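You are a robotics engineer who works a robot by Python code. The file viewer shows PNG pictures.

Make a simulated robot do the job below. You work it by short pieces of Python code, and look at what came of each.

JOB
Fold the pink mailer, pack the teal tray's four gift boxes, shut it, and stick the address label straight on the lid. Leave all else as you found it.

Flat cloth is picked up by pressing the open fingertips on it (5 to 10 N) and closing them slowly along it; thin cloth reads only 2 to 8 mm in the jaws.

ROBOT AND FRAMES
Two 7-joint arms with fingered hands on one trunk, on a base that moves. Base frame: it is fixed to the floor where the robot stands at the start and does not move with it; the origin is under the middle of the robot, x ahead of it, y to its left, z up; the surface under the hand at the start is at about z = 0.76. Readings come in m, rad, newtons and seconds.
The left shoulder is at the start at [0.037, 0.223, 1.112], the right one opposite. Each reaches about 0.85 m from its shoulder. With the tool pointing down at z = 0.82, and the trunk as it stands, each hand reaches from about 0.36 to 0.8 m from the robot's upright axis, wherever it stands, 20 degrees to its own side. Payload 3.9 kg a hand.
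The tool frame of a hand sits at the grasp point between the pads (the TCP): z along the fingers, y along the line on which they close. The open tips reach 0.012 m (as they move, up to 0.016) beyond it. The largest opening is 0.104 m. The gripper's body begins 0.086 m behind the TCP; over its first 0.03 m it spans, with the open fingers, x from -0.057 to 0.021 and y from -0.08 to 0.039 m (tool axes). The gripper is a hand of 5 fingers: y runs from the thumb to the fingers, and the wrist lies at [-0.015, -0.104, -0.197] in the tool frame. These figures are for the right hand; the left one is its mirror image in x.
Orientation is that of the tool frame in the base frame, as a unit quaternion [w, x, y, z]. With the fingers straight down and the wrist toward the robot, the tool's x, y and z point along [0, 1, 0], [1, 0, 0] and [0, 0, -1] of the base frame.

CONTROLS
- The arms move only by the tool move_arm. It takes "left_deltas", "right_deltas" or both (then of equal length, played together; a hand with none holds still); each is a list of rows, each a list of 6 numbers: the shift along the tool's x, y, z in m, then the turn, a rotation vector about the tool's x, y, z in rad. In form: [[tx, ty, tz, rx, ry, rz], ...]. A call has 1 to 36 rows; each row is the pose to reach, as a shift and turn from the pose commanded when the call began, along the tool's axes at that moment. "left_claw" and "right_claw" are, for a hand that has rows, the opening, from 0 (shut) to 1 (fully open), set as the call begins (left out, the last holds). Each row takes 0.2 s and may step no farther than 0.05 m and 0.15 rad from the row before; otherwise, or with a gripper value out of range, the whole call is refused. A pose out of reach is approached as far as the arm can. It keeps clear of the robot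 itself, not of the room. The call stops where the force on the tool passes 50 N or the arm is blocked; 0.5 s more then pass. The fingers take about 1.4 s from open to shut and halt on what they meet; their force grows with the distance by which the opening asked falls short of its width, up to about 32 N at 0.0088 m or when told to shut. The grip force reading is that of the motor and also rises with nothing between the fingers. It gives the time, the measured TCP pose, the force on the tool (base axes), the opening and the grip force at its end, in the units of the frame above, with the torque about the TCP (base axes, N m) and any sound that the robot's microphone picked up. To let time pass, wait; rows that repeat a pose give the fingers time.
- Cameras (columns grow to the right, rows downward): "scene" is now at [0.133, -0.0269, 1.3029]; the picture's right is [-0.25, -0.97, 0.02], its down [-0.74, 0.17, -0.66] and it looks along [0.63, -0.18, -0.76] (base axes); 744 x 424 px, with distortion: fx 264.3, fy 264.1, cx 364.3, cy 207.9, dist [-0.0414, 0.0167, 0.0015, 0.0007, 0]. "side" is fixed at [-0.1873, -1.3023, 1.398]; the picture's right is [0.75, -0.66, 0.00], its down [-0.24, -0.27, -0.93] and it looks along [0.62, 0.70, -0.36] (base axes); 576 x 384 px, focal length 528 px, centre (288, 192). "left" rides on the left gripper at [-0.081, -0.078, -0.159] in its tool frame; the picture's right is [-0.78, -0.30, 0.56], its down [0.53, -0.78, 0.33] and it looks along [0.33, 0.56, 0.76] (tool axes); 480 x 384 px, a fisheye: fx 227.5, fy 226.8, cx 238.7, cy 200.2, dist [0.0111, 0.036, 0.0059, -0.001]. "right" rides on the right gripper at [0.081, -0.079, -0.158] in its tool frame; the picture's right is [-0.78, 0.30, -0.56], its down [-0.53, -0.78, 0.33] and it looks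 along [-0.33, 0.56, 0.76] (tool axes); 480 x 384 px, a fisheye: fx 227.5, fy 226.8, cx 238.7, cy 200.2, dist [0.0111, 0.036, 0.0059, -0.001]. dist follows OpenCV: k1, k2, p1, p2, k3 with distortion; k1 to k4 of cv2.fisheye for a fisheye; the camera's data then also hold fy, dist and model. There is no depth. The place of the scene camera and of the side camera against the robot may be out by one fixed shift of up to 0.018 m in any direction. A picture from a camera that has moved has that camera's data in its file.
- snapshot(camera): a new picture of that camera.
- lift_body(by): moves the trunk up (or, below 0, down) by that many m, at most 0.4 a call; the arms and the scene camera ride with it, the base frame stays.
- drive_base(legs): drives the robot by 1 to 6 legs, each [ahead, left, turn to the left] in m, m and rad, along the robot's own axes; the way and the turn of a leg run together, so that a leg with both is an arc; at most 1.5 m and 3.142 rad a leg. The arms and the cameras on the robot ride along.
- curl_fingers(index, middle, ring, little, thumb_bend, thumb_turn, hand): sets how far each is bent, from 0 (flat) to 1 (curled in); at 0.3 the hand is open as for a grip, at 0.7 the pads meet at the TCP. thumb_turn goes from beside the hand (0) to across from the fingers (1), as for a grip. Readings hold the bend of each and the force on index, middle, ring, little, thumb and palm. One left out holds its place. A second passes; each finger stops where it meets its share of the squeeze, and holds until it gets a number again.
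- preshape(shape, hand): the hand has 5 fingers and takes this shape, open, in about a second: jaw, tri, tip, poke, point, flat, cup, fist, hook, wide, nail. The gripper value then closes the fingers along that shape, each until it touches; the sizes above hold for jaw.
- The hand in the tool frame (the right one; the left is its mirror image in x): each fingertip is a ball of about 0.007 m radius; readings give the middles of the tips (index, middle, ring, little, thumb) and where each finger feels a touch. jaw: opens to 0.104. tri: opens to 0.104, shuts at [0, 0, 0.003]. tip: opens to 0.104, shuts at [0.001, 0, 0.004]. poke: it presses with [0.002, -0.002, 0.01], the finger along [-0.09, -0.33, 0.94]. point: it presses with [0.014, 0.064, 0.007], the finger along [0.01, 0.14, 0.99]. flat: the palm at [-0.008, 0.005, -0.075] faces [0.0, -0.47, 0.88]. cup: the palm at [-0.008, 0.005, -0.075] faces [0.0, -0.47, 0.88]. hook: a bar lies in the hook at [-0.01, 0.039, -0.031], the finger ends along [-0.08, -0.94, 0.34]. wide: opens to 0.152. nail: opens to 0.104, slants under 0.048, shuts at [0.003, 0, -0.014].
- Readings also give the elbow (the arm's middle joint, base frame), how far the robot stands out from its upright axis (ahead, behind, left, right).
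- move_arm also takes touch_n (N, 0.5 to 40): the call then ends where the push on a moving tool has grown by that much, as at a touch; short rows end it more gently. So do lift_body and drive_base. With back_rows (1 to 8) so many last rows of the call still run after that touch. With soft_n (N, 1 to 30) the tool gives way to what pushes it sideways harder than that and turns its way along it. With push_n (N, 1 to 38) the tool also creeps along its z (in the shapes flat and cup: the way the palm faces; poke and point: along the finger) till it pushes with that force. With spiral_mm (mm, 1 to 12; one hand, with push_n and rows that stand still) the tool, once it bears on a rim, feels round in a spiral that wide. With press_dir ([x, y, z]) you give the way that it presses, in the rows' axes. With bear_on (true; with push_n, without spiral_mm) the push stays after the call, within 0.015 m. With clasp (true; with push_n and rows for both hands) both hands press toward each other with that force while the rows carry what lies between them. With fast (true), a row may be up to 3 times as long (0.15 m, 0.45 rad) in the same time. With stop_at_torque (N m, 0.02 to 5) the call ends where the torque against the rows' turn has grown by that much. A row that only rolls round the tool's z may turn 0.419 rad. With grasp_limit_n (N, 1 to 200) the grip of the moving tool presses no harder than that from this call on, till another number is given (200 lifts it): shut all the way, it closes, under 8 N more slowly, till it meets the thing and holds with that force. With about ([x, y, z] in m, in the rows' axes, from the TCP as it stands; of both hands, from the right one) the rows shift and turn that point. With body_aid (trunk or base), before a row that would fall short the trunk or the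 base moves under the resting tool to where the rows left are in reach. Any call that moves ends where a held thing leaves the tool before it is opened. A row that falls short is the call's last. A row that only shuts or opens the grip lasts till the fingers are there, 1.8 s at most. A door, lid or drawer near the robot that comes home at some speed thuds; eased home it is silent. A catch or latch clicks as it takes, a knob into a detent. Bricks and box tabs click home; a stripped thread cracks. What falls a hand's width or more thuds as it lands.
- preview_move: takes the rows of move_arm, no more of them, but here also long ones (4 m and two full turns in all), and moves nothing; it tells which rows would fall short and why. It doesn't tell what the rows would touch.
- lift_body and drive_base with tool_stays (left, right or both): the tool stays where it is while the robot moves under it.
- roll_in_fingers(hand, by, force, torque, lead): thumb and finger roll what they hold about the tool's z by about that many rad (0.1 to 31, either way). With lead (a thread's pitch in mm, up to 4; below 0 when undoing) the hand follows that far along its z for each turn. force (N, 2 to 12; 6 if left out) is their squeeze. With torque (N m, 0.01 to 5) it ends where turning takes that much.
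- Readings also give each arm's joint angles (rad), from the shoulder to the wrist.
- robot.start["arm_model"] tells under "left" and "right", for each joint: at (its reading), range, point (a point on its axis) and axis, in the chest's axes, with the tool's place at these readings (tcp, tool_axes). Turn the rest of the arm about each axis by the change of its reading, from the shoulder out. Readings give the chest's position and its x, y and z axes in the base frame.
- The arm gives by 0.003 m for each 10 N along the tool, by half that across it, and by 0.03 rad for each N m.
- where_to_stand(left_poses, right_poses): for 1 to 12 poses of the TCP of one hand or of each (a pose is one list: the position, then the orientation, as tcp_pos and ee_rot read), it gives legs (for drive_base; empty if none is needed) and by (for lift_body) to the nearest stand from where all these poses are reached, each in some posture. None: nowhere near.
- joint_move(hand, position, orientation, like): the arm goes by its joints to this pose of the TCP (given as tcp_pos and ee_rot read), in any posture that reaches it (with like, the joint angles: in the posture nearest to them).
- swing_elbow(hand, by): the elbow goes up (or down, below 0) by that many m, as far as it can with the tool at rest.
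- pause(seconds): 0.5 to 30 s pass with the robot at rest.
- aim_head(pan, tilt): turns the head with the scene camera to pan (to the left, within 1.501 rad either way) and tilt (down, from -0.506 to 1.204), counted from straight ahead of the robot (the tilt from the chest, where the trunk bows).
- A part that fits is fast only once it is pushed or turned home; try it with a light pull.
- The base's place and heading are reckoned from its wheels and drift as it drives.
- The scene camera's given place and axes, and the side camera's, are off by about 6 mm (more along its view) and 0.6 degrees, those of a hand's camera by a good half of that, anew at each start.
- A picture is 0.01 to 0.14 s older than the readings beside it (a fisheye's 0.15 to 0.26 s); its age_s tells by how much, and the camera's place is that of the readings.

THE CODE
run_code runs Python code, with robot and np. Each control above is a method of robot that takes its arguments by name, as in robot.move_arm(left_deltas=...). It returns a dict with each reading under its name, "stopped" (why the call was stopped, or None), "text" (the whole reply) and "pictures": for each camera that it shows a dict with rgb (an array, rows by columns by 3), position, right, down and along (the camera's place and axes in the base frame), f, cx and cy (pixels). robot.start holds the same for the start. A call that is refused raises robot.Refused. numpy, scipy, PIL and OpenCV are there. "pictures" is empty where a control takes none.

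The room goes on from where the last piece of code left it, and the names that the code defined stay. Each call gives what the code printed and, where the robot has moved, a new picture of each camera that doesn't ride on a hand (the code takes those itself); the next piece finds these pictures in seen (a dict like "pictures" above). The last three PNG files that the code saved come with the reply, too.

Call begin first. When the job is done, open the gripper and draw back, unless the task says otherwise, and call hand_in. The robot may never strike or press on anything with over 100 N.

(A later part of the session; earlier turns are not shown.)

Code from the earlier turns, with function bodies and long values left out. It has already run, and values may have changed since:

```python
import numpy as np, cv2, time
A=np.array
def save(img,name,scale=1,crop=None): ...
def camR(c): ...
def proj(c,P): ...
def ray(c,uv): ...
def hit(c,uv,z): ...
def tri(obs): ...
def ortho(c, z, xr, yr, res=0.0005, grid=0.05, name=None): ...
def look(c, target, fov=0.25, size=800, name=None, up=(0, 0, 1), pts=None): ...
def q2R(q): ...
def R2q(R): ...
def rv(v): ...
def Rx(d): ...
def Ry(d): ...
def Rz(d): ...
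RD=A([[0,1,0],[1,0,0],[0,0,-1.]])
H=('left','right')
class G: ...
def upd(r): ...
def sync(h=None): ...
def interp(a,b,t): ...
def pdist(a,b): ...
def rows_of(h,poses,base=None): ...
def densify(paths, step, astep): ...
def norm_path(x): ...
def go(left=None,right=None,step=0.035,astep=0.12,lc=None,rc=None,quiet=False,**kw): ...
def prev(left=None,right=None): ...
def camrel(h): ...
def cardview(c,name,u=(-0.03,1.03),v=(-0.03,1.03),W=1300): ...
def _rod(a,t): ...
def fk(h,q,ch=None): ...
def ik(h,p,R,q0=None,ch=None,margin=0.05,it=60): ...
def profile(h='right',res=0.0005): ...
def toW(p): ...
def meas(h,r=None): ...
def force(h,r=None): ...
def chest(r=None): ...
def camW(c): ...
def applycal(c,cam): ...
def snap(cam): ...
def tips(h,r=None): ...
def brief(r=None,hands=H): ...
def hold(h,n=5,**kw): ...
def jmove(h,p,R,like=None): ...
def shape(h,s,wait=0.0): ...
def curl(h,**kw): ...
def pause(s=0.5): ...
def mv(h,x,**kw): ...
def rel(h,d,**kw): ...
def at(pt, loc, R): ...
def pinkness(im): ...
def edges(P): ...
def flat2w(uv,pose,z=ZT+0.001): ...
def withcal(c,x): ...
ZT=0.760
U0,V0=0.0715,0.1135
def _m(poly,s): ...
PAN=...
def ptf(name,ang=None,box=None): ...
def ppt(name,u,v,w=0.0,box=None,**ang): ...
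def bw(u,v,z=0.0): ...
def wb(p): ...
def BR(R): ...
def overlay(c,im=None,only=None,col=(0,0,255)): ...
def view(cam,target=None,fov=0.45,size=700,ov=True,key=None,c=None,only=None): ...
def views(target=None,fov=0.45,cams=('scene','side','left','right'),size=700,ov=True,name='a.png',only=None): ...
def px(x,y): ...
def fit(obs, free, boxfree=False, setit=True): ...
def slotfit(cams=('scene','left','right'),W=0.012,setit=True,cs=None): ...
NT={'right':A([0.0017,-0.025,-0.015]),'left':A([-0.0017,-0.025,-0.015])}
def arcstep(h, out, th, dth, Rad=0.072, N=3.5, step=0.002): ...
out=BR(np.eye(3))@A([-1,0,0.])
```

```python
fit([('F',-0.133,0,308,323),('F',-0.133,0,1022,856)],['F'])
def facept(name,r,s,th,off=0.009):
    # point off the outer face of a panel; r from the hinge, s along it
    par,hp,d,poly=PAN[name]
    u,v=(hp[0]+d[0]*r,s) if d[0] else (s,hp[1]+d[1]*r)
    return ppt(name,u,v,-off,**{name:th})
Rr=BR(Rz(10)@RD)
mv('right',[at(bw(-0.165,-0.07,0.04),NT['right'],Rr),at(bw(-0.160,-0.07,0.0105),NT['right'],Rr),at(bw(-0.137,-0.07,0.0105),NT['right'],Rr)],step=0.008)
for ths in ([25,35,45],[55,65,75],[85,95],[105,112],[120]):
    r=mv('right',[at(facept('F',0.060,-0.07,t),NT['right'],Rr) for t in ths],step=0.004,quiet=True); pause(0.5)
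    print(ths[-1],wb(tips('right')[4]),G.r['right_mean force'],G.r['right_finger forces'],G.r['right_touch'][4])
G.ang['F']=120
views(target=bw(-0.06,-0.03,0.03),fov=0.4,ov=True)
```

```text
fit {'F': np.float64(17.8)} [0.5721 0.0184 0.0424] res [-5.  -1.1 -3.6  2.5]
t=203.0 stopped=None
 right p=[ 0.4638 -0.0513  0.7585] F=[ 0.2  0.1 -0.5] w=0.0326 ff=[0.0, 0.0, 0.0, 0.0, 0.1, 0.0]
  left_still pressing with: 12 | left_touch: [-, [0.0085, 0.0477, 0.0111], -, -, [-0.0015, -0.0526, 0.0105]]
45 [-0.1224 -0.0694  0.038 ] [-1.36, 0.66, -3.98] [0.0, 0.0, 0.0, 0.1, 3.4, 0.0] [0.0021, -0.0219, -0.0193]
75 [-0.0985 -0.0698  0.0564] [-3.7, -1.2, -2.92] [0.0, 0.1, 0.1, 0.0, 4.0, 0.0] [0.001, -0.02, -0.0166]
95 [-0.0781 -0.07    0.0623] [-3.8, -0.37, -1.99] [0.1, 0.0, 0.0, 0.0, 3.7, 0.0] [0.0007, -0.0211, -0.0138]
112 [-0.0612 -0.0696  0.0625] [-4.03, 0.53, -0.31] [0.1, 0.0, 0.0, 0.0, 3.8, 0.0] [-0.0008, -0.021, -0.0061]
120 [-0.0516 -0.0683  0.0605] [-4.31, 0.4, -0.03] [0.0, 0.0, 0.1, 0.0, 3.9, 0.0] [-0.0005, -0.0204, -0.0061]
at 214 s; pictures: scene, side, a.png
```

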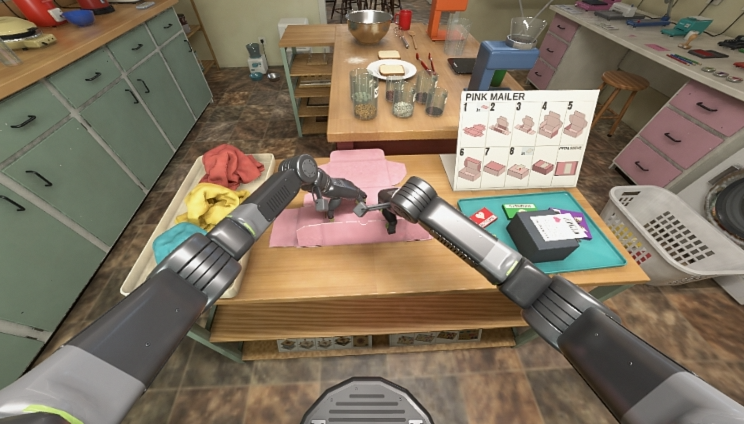

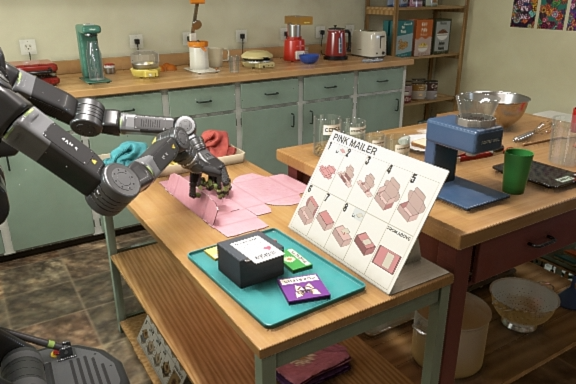

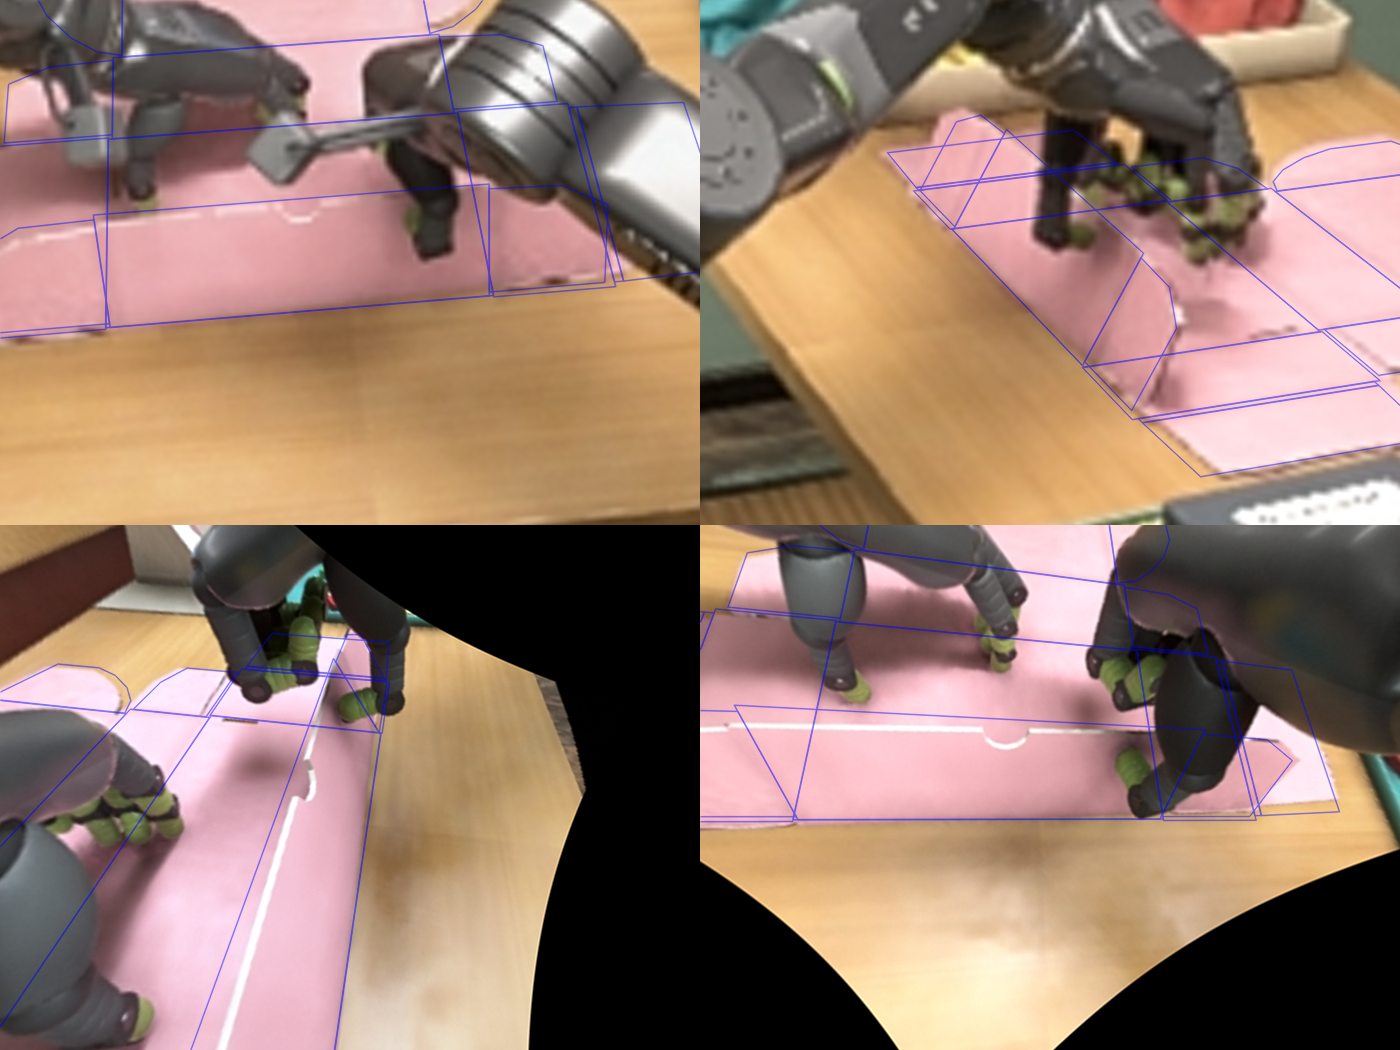

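```python
slotfit()
fit([('F',-0.133,0,299,221),('F',-0.133,0,1006,748),('F',-0.133,0,312,783)],['F'])
for ths in ([112],[104],[96],[88],[80],[70]):
    r=mv('right',[at(facept('F',0.060,-0.07,t),NT['right'],Rr) for t in ths],step=0.004,quiet=True)
    print(ths[-1],wb(tips('right')[4]),G.r['right_finger forces'][4])
rel('right',(-0.02,0,0),quiet=True)
G.ang['F']=80
views(target=bw(-0.06,-0.03,0.03),fov=0.4,ov=True)
```

```text
slotfit n=2 box=[0.576  0.0175] yaw=3.7 res=[2. 2.]
fit {'F': np.float64(108.0)} [0.576  0.0175 0.0652] res [-0.6 -1.2 -3.1 -3.1  3.8  6.8]
112 [-0.06   -0.0651  0.0617] 2.5
104 [-0.0675 -0.0686  0.0648] 1.7
96 [-0.0761 -0.0679  0.064 ] 1.0
88 [-0.0839 -0.0697  0.0622] 0.6
80 [-0.092  -0.0677  0.0623] 0.1
70 [-0.1033 -0.0688  0.0577] 0.1
at 220 s; pictures: scene, side, a.png
```

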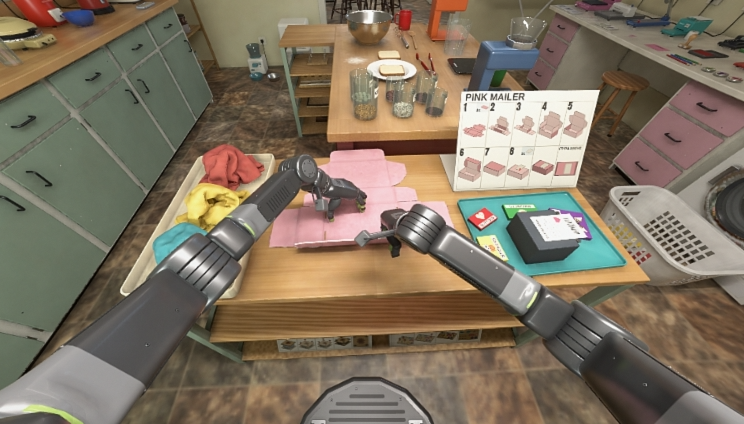

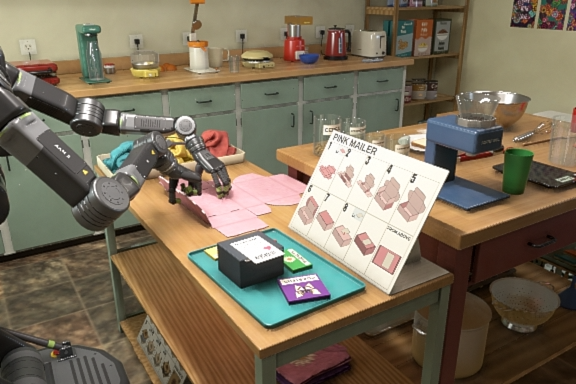

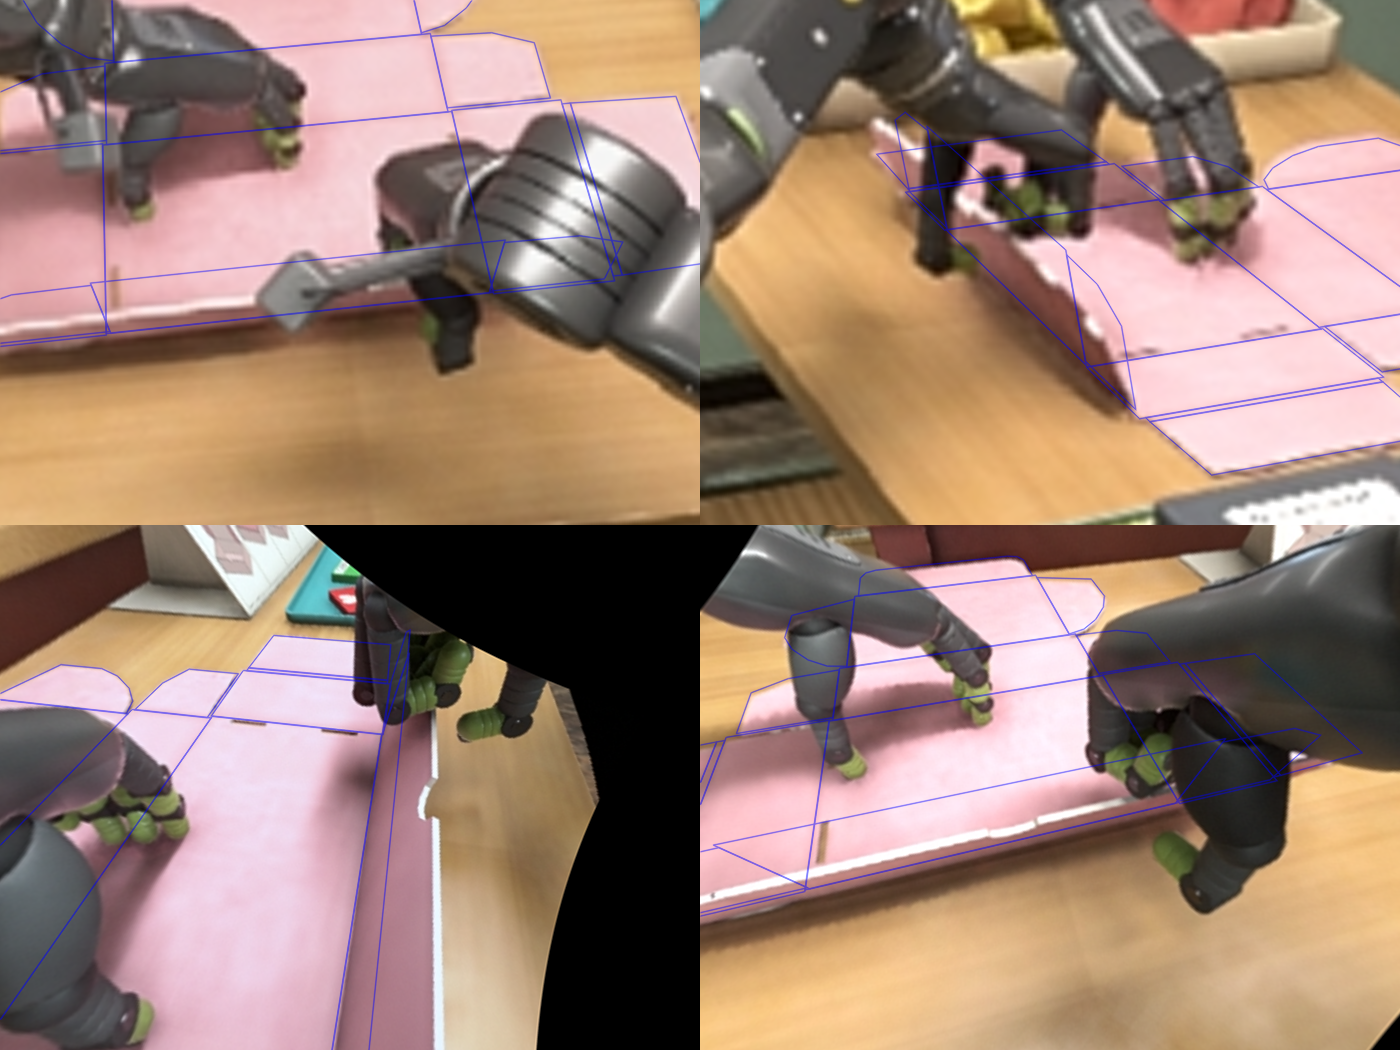

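```python
print(G.r['right_finger forces'])
fit([('F',-0.133,0,422,800),('F',-0.133,0,1012,833)],['F'])
rel('right',(-0.01,-0.02,0.04),quiet=True)
pause(10)
slotfit()
views(target=bw(-0.06,-0.03,0.03),fov=0.4,ov=True)
```

```text
[0.0, 0.4, 0.1, 0.0, 0.0, 0.0]
fit {'F': np.float64(64.8)} [0.576  0.0175 0.0652] res [ 1.3 10.3 -5.2 -3.9]
slotfit n=7 box=[0.575 0.017] yaw=4.1 res=[0.9 2.4 2.2 2.3 2.2 0.7 1.9]
at 231 s; pictures: scene, side, a.png
```

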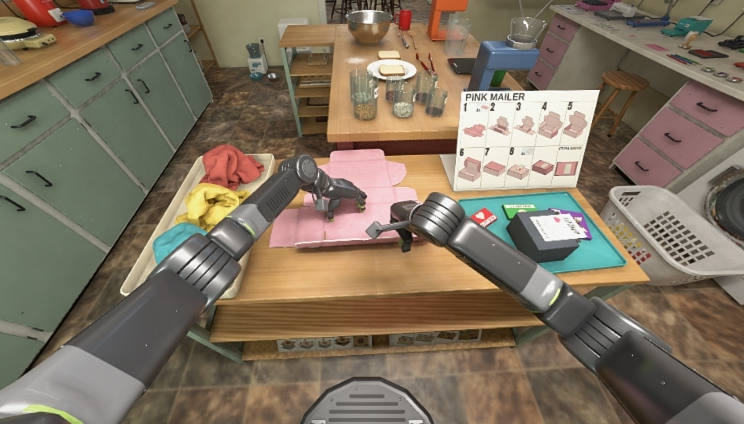

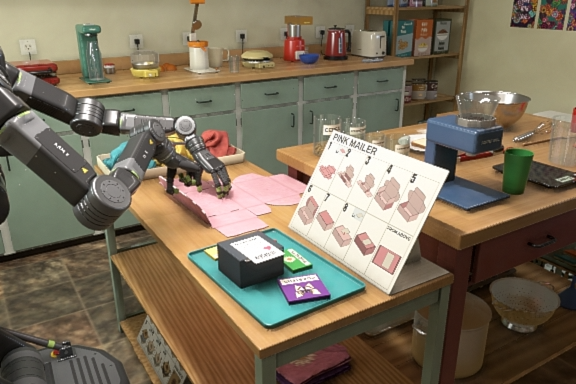

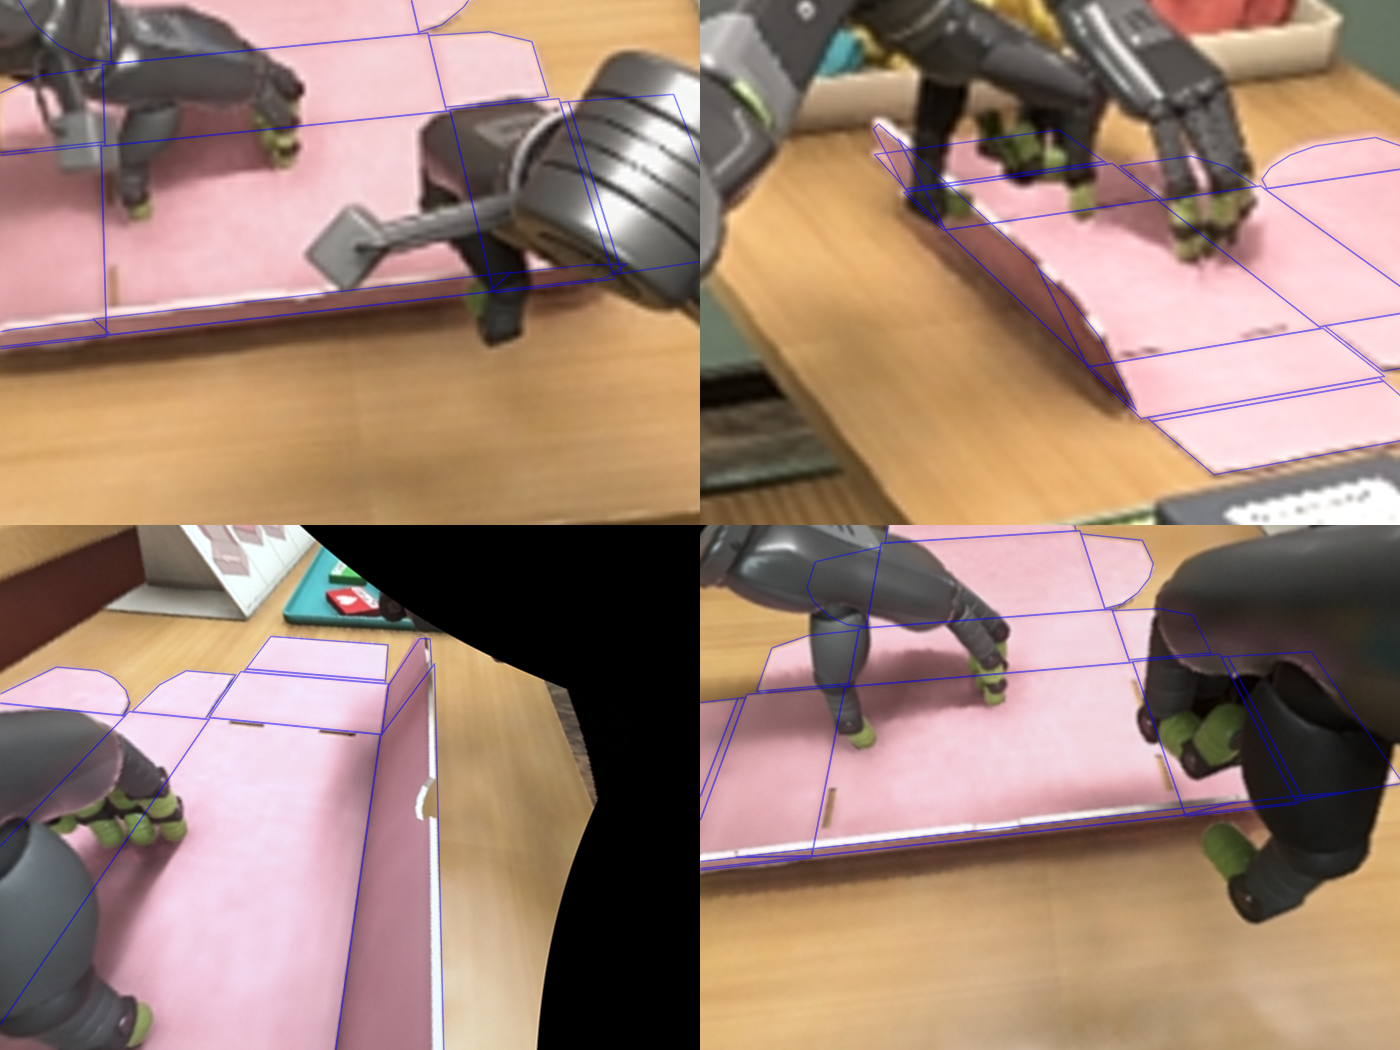

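```python
Rr=BR(Rz(8)@RD)
mv('right',[at(facept('F',0.062,-0.06,45),NT['right'],Rr),at(facept('F',0.060,-0.06,55),NT['right'],Rr)],step=0.01,quiet=True)
r=mv('right',[at(facept('F',0.060,-0.06,t),NT['right'],Rr) for t in (65,75,85,95,105,115,122,129,136)],step=0.012)
print(wb(tips('right')[4]),G.r['right_touch'][4])
G.ang['F']=130
views(target=bw(-0.06,-0.03,0.03),fov=0.3,ov=True,cams=('side','left'),name='b.png'); vb=dict(G.v)
r=mv('right',[at(facept('F',0.061,-0.06,t),NT['right'],Rr) for t in (125,110,95,82)],step=0.012,quiet=True)
rel('right',(-0.015,0,0.01),quiet=True); rel('right',(-0.01,-0.03,0.04),quiet=True)
slotfit(); G.ang['F']=87
views(target=bw(-0.06,-0.03,0.03),fov=0.4,ov=True)
```

```text
t=235.6 stopped=None
 right p=[ 0.567  -0.0406  0.7973] F=[-5.9 -0.1  1.8] w=0.0341 ff=[0.0, 0.0, 0.1, 0.0, 5.5, 0.1]
  left_still pressing with: 12 | left_touch: [-, [0.0076, 0.0484, 0.0116], -, -, [-0.0014, -0.0528, 0.0111]] | right_touch: [-, -, -, -, [-0.0004, -0.0202, -0.0062]]
[-0.0392 -0.0581  0.0515] [-0.0004, -0.0202, -0.0062]
slotfit n=4 box=[0.576  0.0169] yaw=3.9 res=[2.6 2.5 2.5 2.6]
at 239 s; pictures: scene, side, b.png, a.png
```

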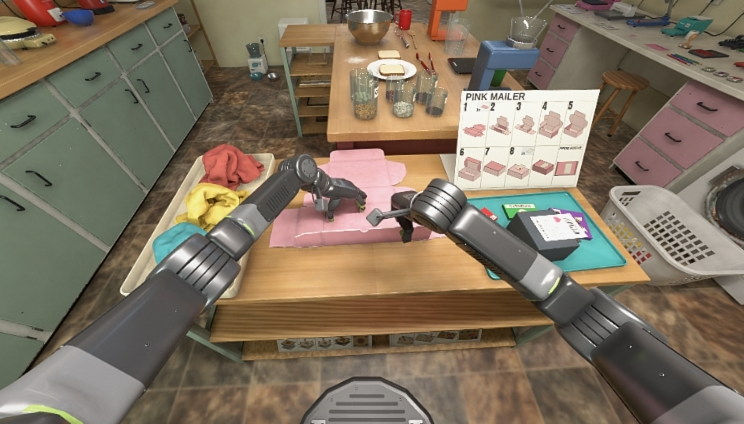

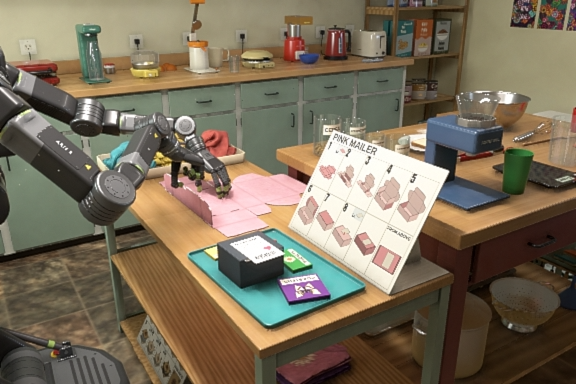

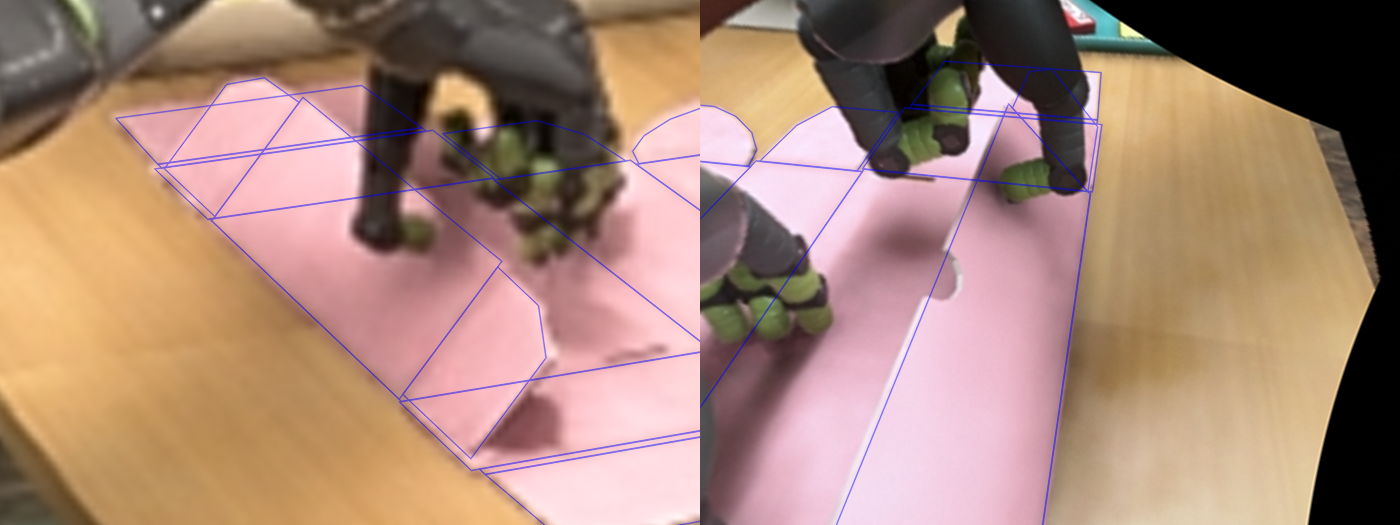

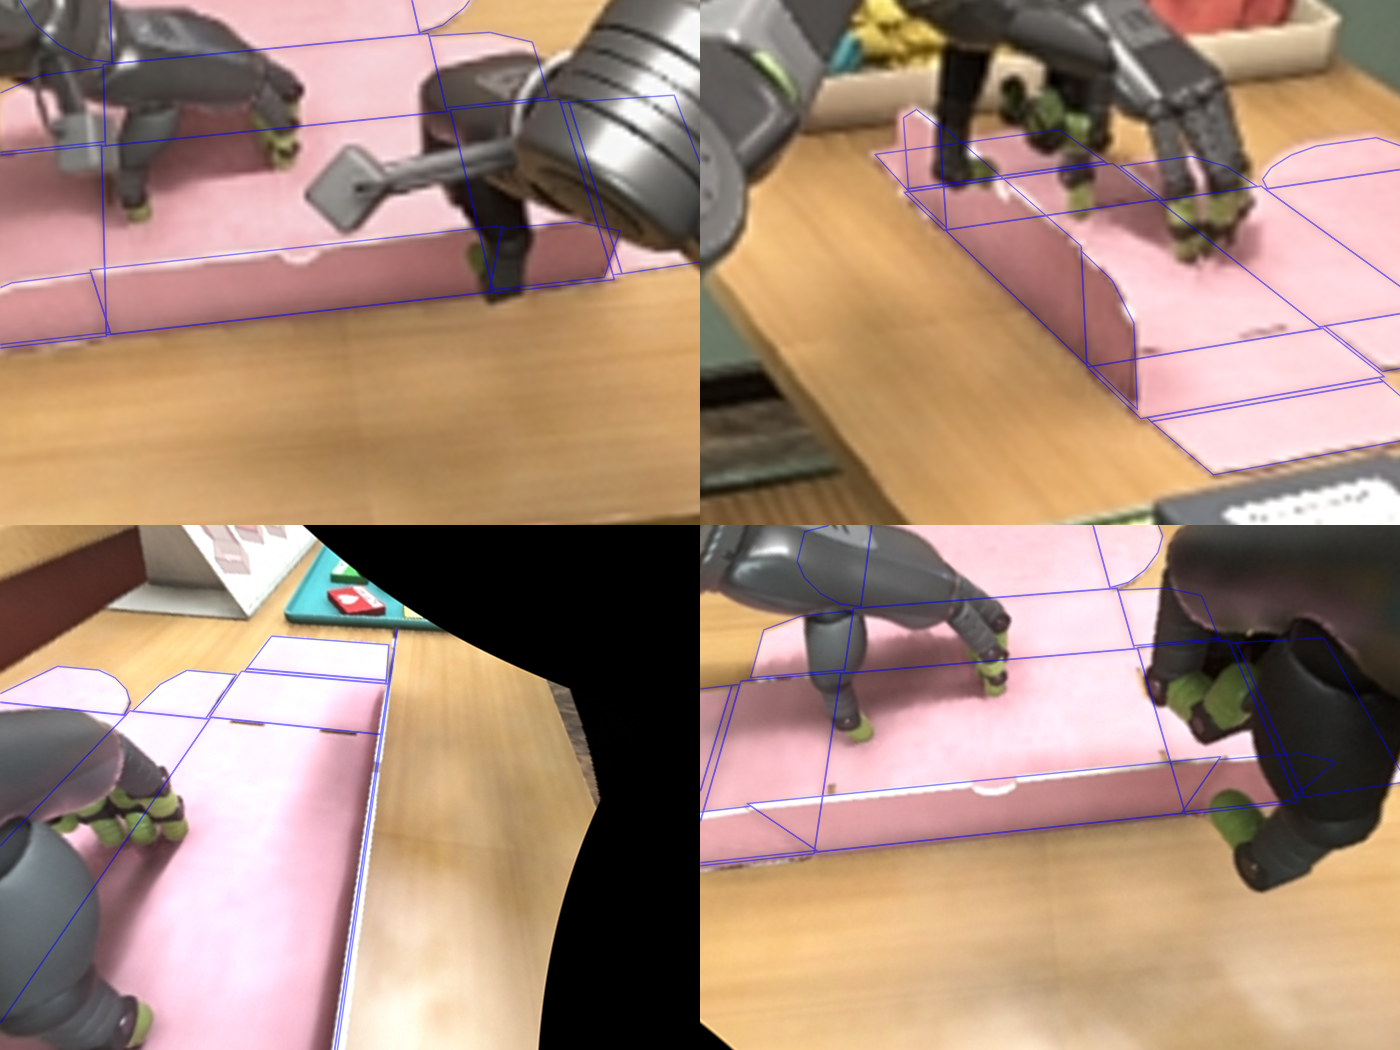

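```python
lib7 = r'''
from scipy.optimize import brentq
MCP=A([[0.008,0.030,-0.089],[-0.011,0.036,-0.086],[-0.029,0.032,-0.090],[-0.046,0.022,-0.097]])
FL=[(0.050,0.028,0.019),(0.051,0.031,0.020),(0.050,0.030,0.020),(0.045,0.028,0.019)]
def _chain(b,t,L,side,ratio):
    d=t-b; D=np.linalg.norm(d); e=d/D; n=side-e*(side@e); n/=np.linalg.norm(n)
    def pts(q):
        a=A([0,q,q*(1+ratio)]); return np.r_[[[0,0]],np.cumsum(np.stack([A(L)*np.cos(a),-A(L)*np.sin(a)],1),0)]
    f=lambda q: np.linalg.norm(pts(q)[-1])-D
    q=0.0 if f(0)<=0 else (1.75 if f(1.75)>0 else brentq(f,0,1.75))
    P=pts(q); z=P[:,0]+1j*P[:,1]; z=z/z[-1]*D
    return b+z.real[:,None]*e+z.imag[:,None]*n
def handmodel(h,T):
    T=A(T,float).copy()
    if h=='left': T[:,0]*=-1
    S=[];N=[]
    def cap(a,b,r0,r1,name,k=4):
        for t in np.linspace(0,1,k): S.append(np.r_[A(a)*(1-t)+A(b)*t,r0*(1-t)+r1*t]); N.append(name)
    for i,nm in enumerate(('index','middle','ring','little')):
        d=T[i]-MCP[i]; side=np.cross(d,[1,0,0.]); P=_chain(MCP[i],T[i],FL[i],side,0.75)
        cap(P[0],P[1],0.0095,0.0085,nm+'1',6); cap(P[1],P[2],0.0085,0.0078,nm+'2'); cap(P[2],P[3],0.0078,0.0078,nm+'3')
    b=A([0.008,-0.031,-0.103]); side=np.cross([1,0,0.],T[4]-b)+A([0.3,0,0])*np.linalg.norm(T[4]-b)*min(1,abs(T[4][0])/0.04); P=_chain(b,T[4],(0.047,0.036,0.029),side,2.0 if T[4][2]<-0.008 and abs(T[4][0])<0.01 and T[4][1]<-0.01 else 1.0)
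    cap(P[0],P[1],0.0135,0.012,'thumb1',5); cap(P[1],P[2],0.0095,0.0085,'thumb2',5); cap(P[2],P[3],0.0085,0.0082,'thumb3')
    for x0,x1,dy in ((0.008,0.002,0),(-0.010,-0.009,0.003),(-0.027,-0.021,0),(-0.043,-0.032,-0.006)):
        cap((x0,0.016+dy,-0.092),(x1,-0.045,-0.130),0.014,0.017,'palm',6)
    cap((-0.015,-0.064,-0.150),(-0.015,-0.104,-0.197),0.034,0.047,'wrist')
    cap((0.015,-0.078,-0.165),(0.084,-0.086,-0.168),0.008,0.008,'cam',6); cap((0.084,-0.084,-0.165),(0.084,-0.084,-0.165),0.021,0.021,'cam',1)
    S=A(S)
    if h=='left': S[:,0]*=-1
    return S,A(N)
def body(h,pose=None,T=None,arm=True,q0=None):
    p,R=pose or meas(h); S,N=handmodel(h,G.r[h+'_fingertips'] if T is None else T); S=S.copy(); S[:,:3]=S[:,:3]@R.T+p; info=None
    if arm:
        q,e1,e2,pts=ik(h,p,R,q0=q0,it=40); info=(q,e1,e2)
        t=np.linspace(0,1,9)[:,None]; Ar=np.r_[np.c_[pts[5]*(1-t)+pts[3]*t,0.040+0.015*t],np.c_[pts[3]*(1-t)+pts[1]*t,0.055+0*t]]
        S=np.r_[S,Ar]; N=np.r_[N,['forearm']*9+['upper']*9]
    return S,N,info
def polydist(P,name,ang=None):
    a=dict(G.ang); a.update(ang or {}); R,t=ptf(name,a); q=(P-t)@R; poly=A(PAN[name][3]); a_=poly; b_=np.roll(poly,-1,0); e=b_-a_
    w=q[:,None,:2]-a_[None]; tt=np.clip((w*e).sum(-1)/(e*e).sum(-1),0,1); d2=np.linalg.norm(w-tt[...,None]*e,axis=-1).min(1)
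    cr=e[None,:,0]*w[...,1]-e[None,:,1]*w[...,0]; ins=(cr>=0).all(1)|(cr<=0).all(1); d2[ins]=0
    return np.hypot(d2,q[:,2])-0.0008
OBST={'cloth':(A([0.63,0.46,0.79]),A([0.29,0.135,0.045]),0.0),'tray':(A([0.545,-0.50,0.766]),A([0.135,0.205,0.012]),0.08),'disp':(A([0.505,-0.465,0.80]),A([0.06,0.075,0.04]),0.08)}
def envdist(P):
    out={'table':np.where((P[:,0]>0.33)&(P[:,0]<0.92),P[:,2]-ZT,1.0)}
    for k,(c,hs,yaw) in OBST.items():
        q=np.abs((P-c)@rv([0,0,yaw]))-hs; out[k]=np.linalg.norm(np.maximum(q,0),axis=1)+np.minimum(q.max(1),0)
    o=A([0.718,-0.283,0.76]); eu=A([0.05,-1,0]); ev=A([0.48,0.02,0.877]); q=P-o; a=np.clip(q@eu,0,0.42); b=np.clip(q@ev,0,0.305)
    out['card']=np.linalg.norm(q-a[:,None]*eu-b[:,None]*ev,axis=1)
    return out
def check(h,pose=None,T=None,ang=None,other=None,thr=0.008,tag='',q0=None):
    S,N,(q,e1,e2)=body(h,pose,T,q0=q0); D=envdist(S[:,:3])
    for n in PAN: D[n]=polydist(S[:,:3],n,ang)
    s=''
    for k,d in D.items():
        d=d-S[:,3]
        bad={}
        for i in np.where(d<(thr if k in PAN or k=='table' else 0.02))[0]: bad[N[i]]=min(bad.get(N[i],1),d[i])
        if bad: s+=' %s[%s]'%(k,','.join('%s %.0f'%(a,b*1000) for a,b in sorted(bad.items(),key=lambda x:x[1])[:4]))
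    if other is not None:
        S2,N2=other[:2]; d=np.linalg.norm(S[:,None,:3]-S2[None,:,:3],axis=-1)-S[:,3,None]-S2[None,:,3]; i,j=np.unravel_index(d.argmin(),d.shape); s+=' other[%s-%s %.0f]'%(N[i],N2[j],d.min()*1000)
    print(tag,h,'ik %.0fmm %.2f'%(e1*1000,e2),np.round(q,1),s); return q
def drawbody(c,im,S,col=(0,255,0)):
    ov=im.copy(); uv=proj(c,S[:,:3]); D=np.linalg.norm(S[:,:3]-c['position'],axis=1)
    for (x,y),r,d in zip(uv,S[:,3],D):
        if abs(x)<5000 and d>r*1.5: cv2.circle(ov,(int(x),int(y)),int(c['f']*r/d),col,1,cv2.LINE_AA)
    return cv2.addWeighted(im,0.6,ov,0.4,0)
'''
open('/workdir/runs/start0/lib7.py','w').write(lib7); exec(lib7)
ims=[]
for cam in ('scene','side'):
    im=view(cam,bw(-0.05,0,0.1),0.6,700,False)
    for h in H: im=drawbody(G.v[cam],im,body(h)[0])
    ims.append(im)
save(np.hstack(ims),'a.png')
check('left',other=body('right')); check('right')
```

```text
left ik 0mm 0.00 [ 1.   0.2 -0.9  0.7  1.3 -1.  -0.9]  table[thumb3 2,index3 2,middle3 3,ring3 6] base[thumb3 -0,index3 0,middle3 1,ring3 4] B[ring3 4] other[index1-index1 118]
 right ik 0mm 0.00 [ 0.8  0.5 -1.   1.8  0.4 -1.4  0.8]
at 239 s; pictures: a.png
```

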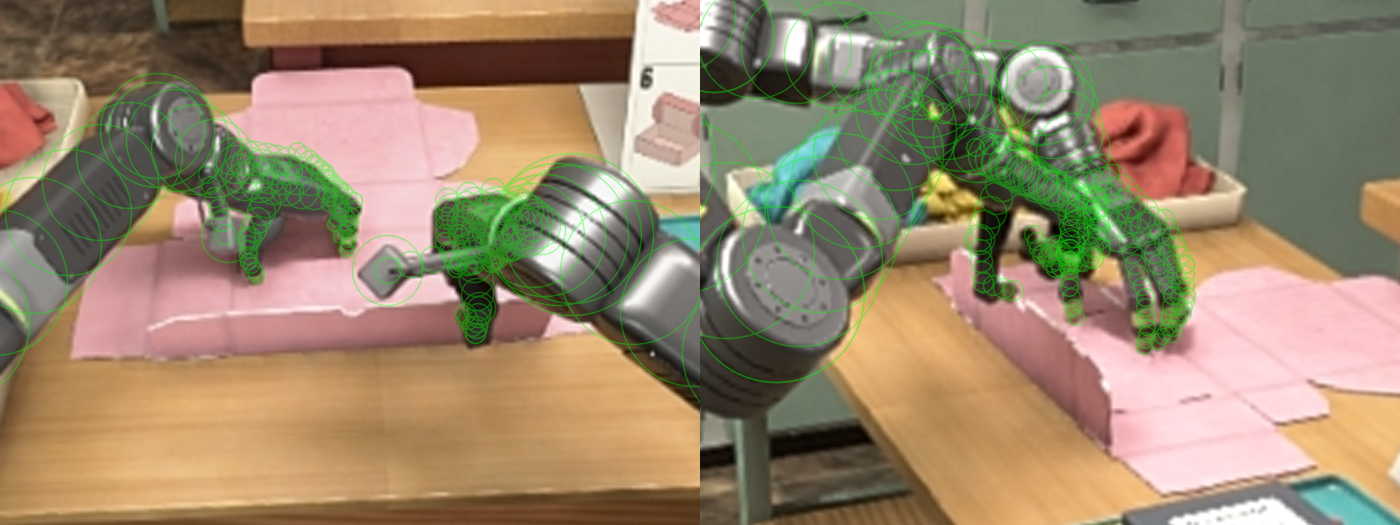

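```python
sync()
mv('right',(A([0.45,-0.22,0.93]),Rz(20)@RD),quiet=True)
def dragto(h,box,N=8,step=0.01):
    p,R=meas(h); sync(h); dR=rv([0,0,box[2]-G.box[2]]); c0=A([G.box[0],G.box[1],0]); c1=A([box[0],box[1],0])
    r=mv(h,(c1+dR@(p-c0),dR@R),step=step,astep=0.03,push_n=N); G.box=A(box,float); return r
dragto('left',(0.48,0.02,0.0))
rel('left',(0,0,0.10),quiet=True)
slotfit(W=0.02)
views(target=bw(0.05,0,0.03),fov=0.6,ov=True)
```

```text
t=243.5 stopped=None
 left p=[0.5079 0.0666 0.7742] F=[ 2.9 -0.6  7.6] w=0.0801 ff=[0.0, 5.8, 0.0, 0.1, 3.0, 0.1]
  left_touch: [-, [0.0091, 0.0507, 0.0105], -, -, [-0.0013, -0.0515, 0.0063]]
!! left off by 0.0073 m 0.016 rad
slotfit n=2 box=[0.4851 0.0123] yaw=4.8 res=[2.1 2.1]
at 245 s; pictures: scene, side, a.png
```

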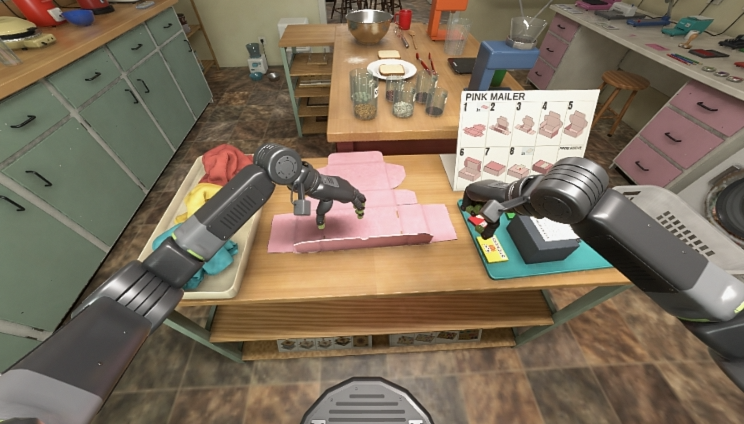

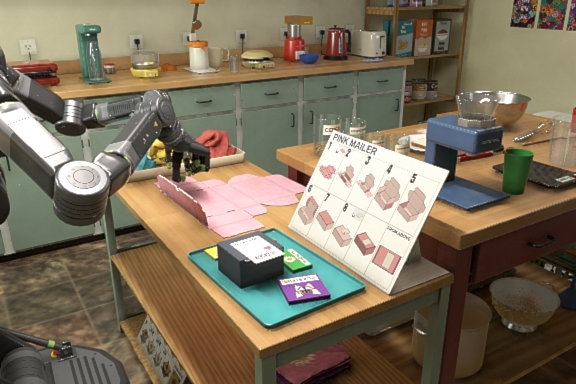

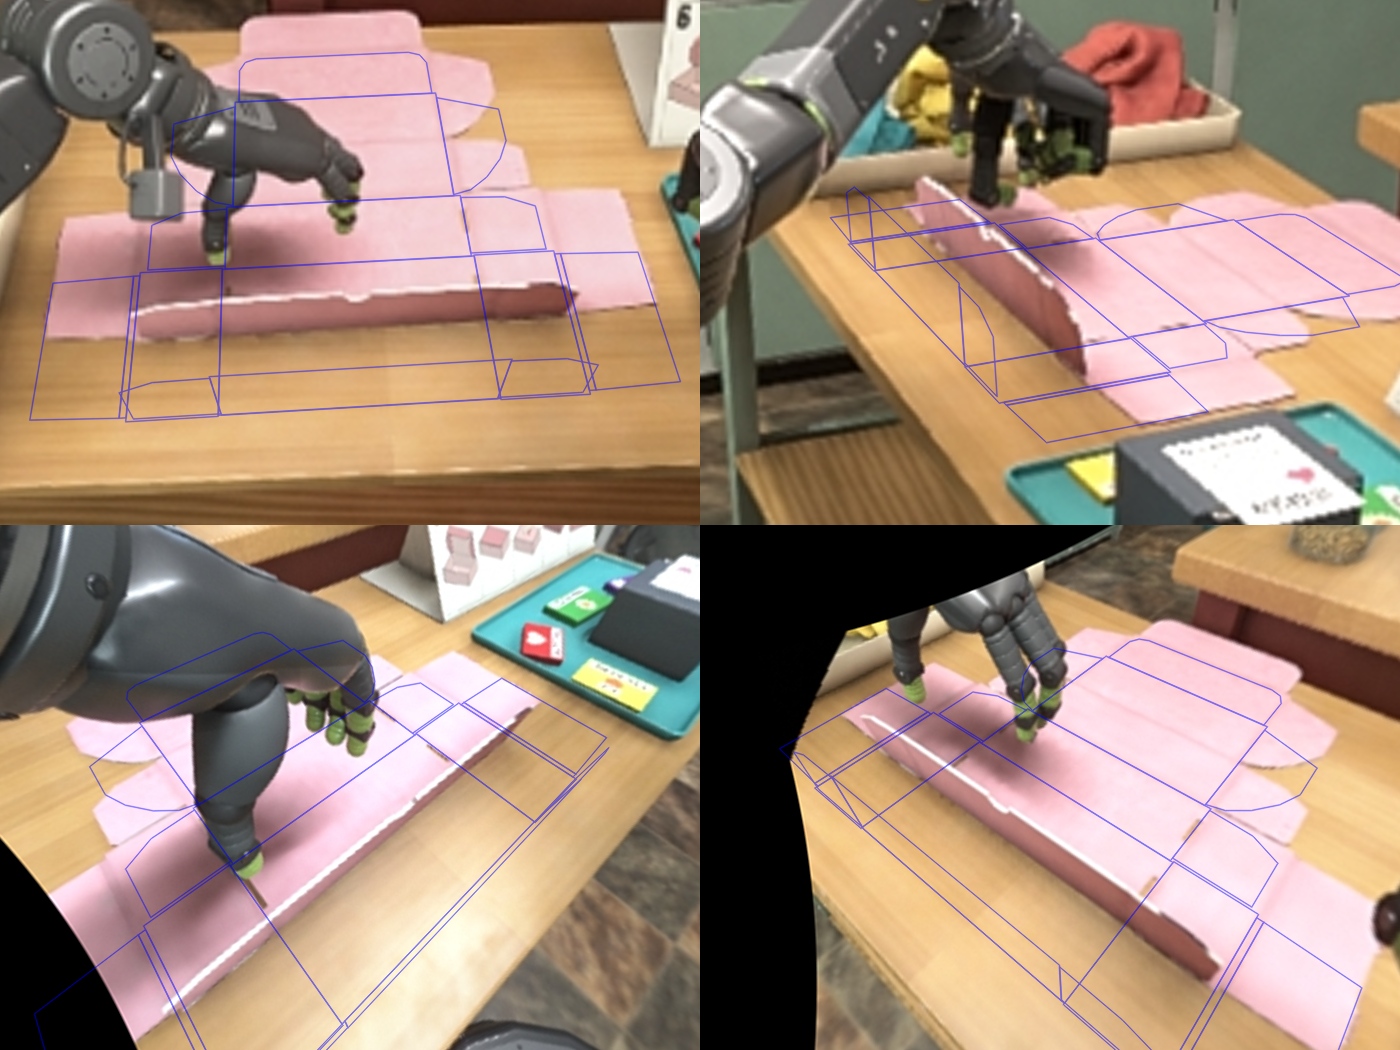

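```python
G.box=A([0.563,0.017,0.05]); slotfit(W=0.016)
views(target=bw(0.0,0,0.03),fov=0.6,ov=True)
```

```text
slotfit n=5 box=[0.5606 0.0174] yaw=4.2 res=[1.8 0.2 3.2 1.4 0.9]
at 245 s; pictures: a.png
```

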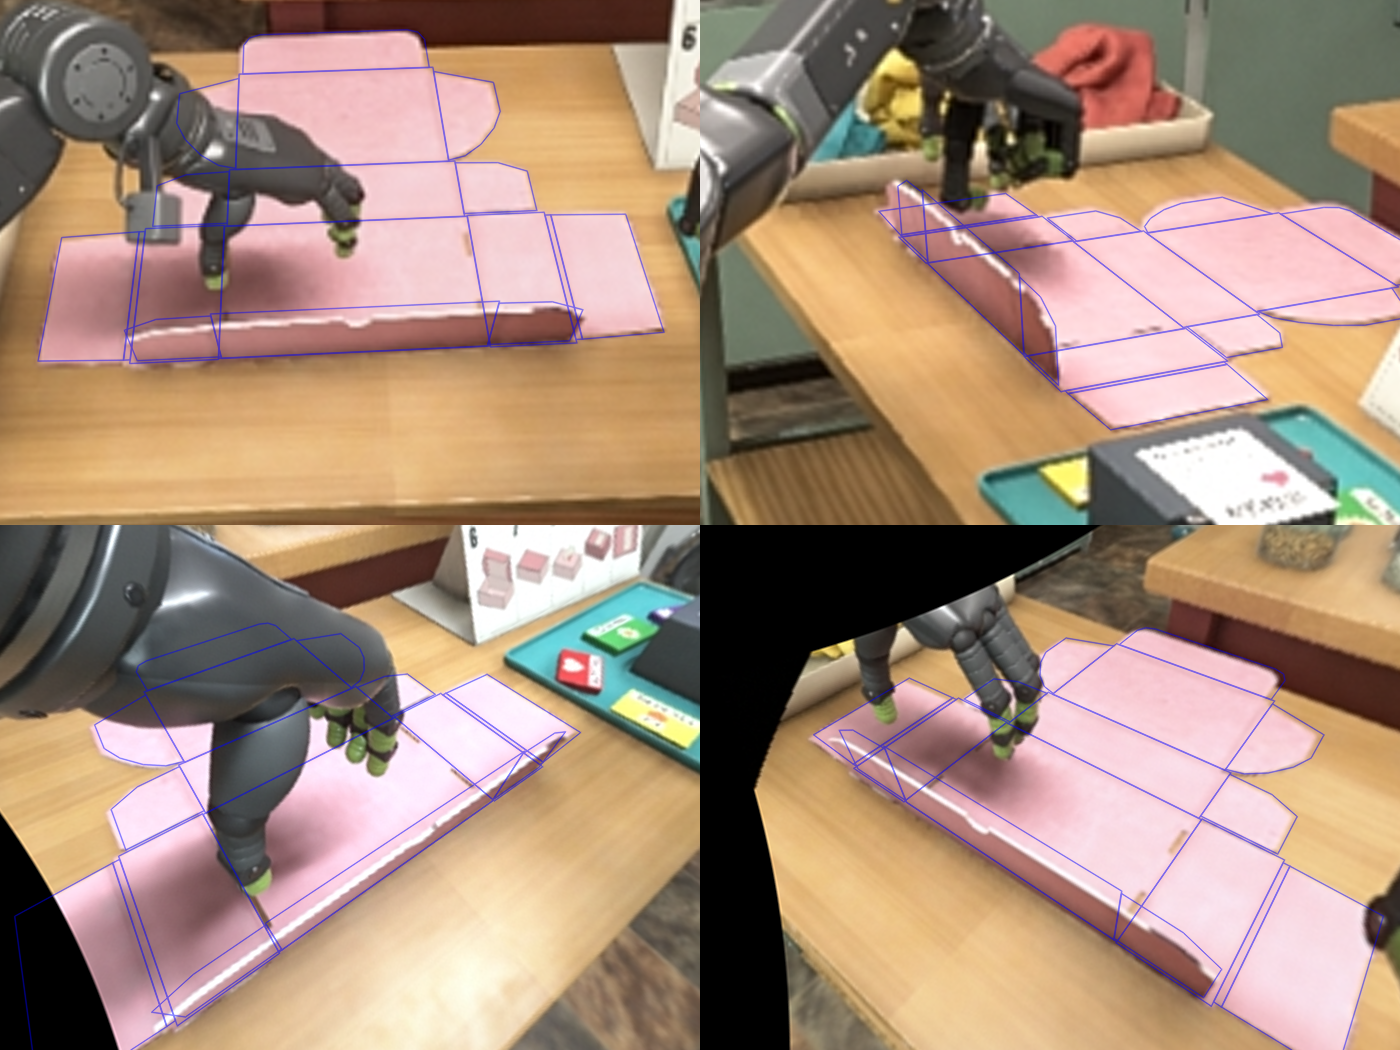

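```python
fit([('F',-0.133,0,355,324),('F',-0.133,0,977,833)],['F'])
Rl=BR(RD); pw=ppt('F',-U0-0.035,0.0)
sync(); mv('left',[(pw+A([0,0,0.10]),Rl)],lc=0.45,quiet=True)
mv('left',(pw,Rl),quiet=True,step=0.015)
r=hold('left',8,left_claw=0,grasp_limit_n=8); brief(hands=['left']); print(wb(tips('left')))
def carry(h,box,step=0.01):
    p,R=G.cmd[h]; dR=rv([0,0,box[2]-G.box[2]]); c0=A([G.box[0],G.box[1],0]); c1=A([box[0],box[1],0])
    r=mv(h,(c1+dR@(p-c0),dR@R),step=step,astep=0.03); G.box=A(box,float); return r
carry('left',(0.48,0.02,0.0))
hold('left',5,left_claw=0.45)
rel('left',(0,0,0.09),quiet=True)
slotfit(W=0.016)
views(target=bw(0.05,0,0.03),fov=0.6,ov=True)
```

```text
fit {'F': np.float64(75.7)} [0.5606 0.0174 0.0736] res [ 1.1  3.7 -0.3 -4.6]
t=253.3 stopped=None
 left p=[0.4795 0.0102 0.7957] F=[ 0.6  0.6 -1. ] w=0.0015 ff=[5.0, 0.0, 2.4, 0.0, 7.6, 0.0]
  left_mean force: [0.03, -0.22, 0.18] | left_touch: [[-0.006, 0.0028, 0.0045], -, [0.0277, 0.0024, 0.0016], -, [0.0001, -0.0013, 0.0022]] | right_mean force: [-0.03, -0.07, -0.07]
[[-0.0734 -0.0073  0.0323]
 [-0.0716  0.01    0.0325]
 [-0.0737  0.0267  0.0349]
 [-0.0748  0.0407  0.047 ]
 [-0.0875 -0.0013  0.0323]]
t=256.3 stopped=None
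 left p=[0.3995 0.019  0.7958] F=[-0.2 -1.5  2. ] w=0.0005 ff=[5.3, 0.0, 1.6, 0.1, 7.0, 0.0]
  left_touch: [[-0.006, 0.0034, 0.0052], -, [0.0273, -0.0003, 0.0018], -, [0.0002, -0.0005, 0.0018]]
slotfit n=5 box=[0.474  0.0231] yaw=3.7 res=[1.4 1.8 1.2 1.8 2.1]
at 260 s; pictures: scene, side, a.png
```

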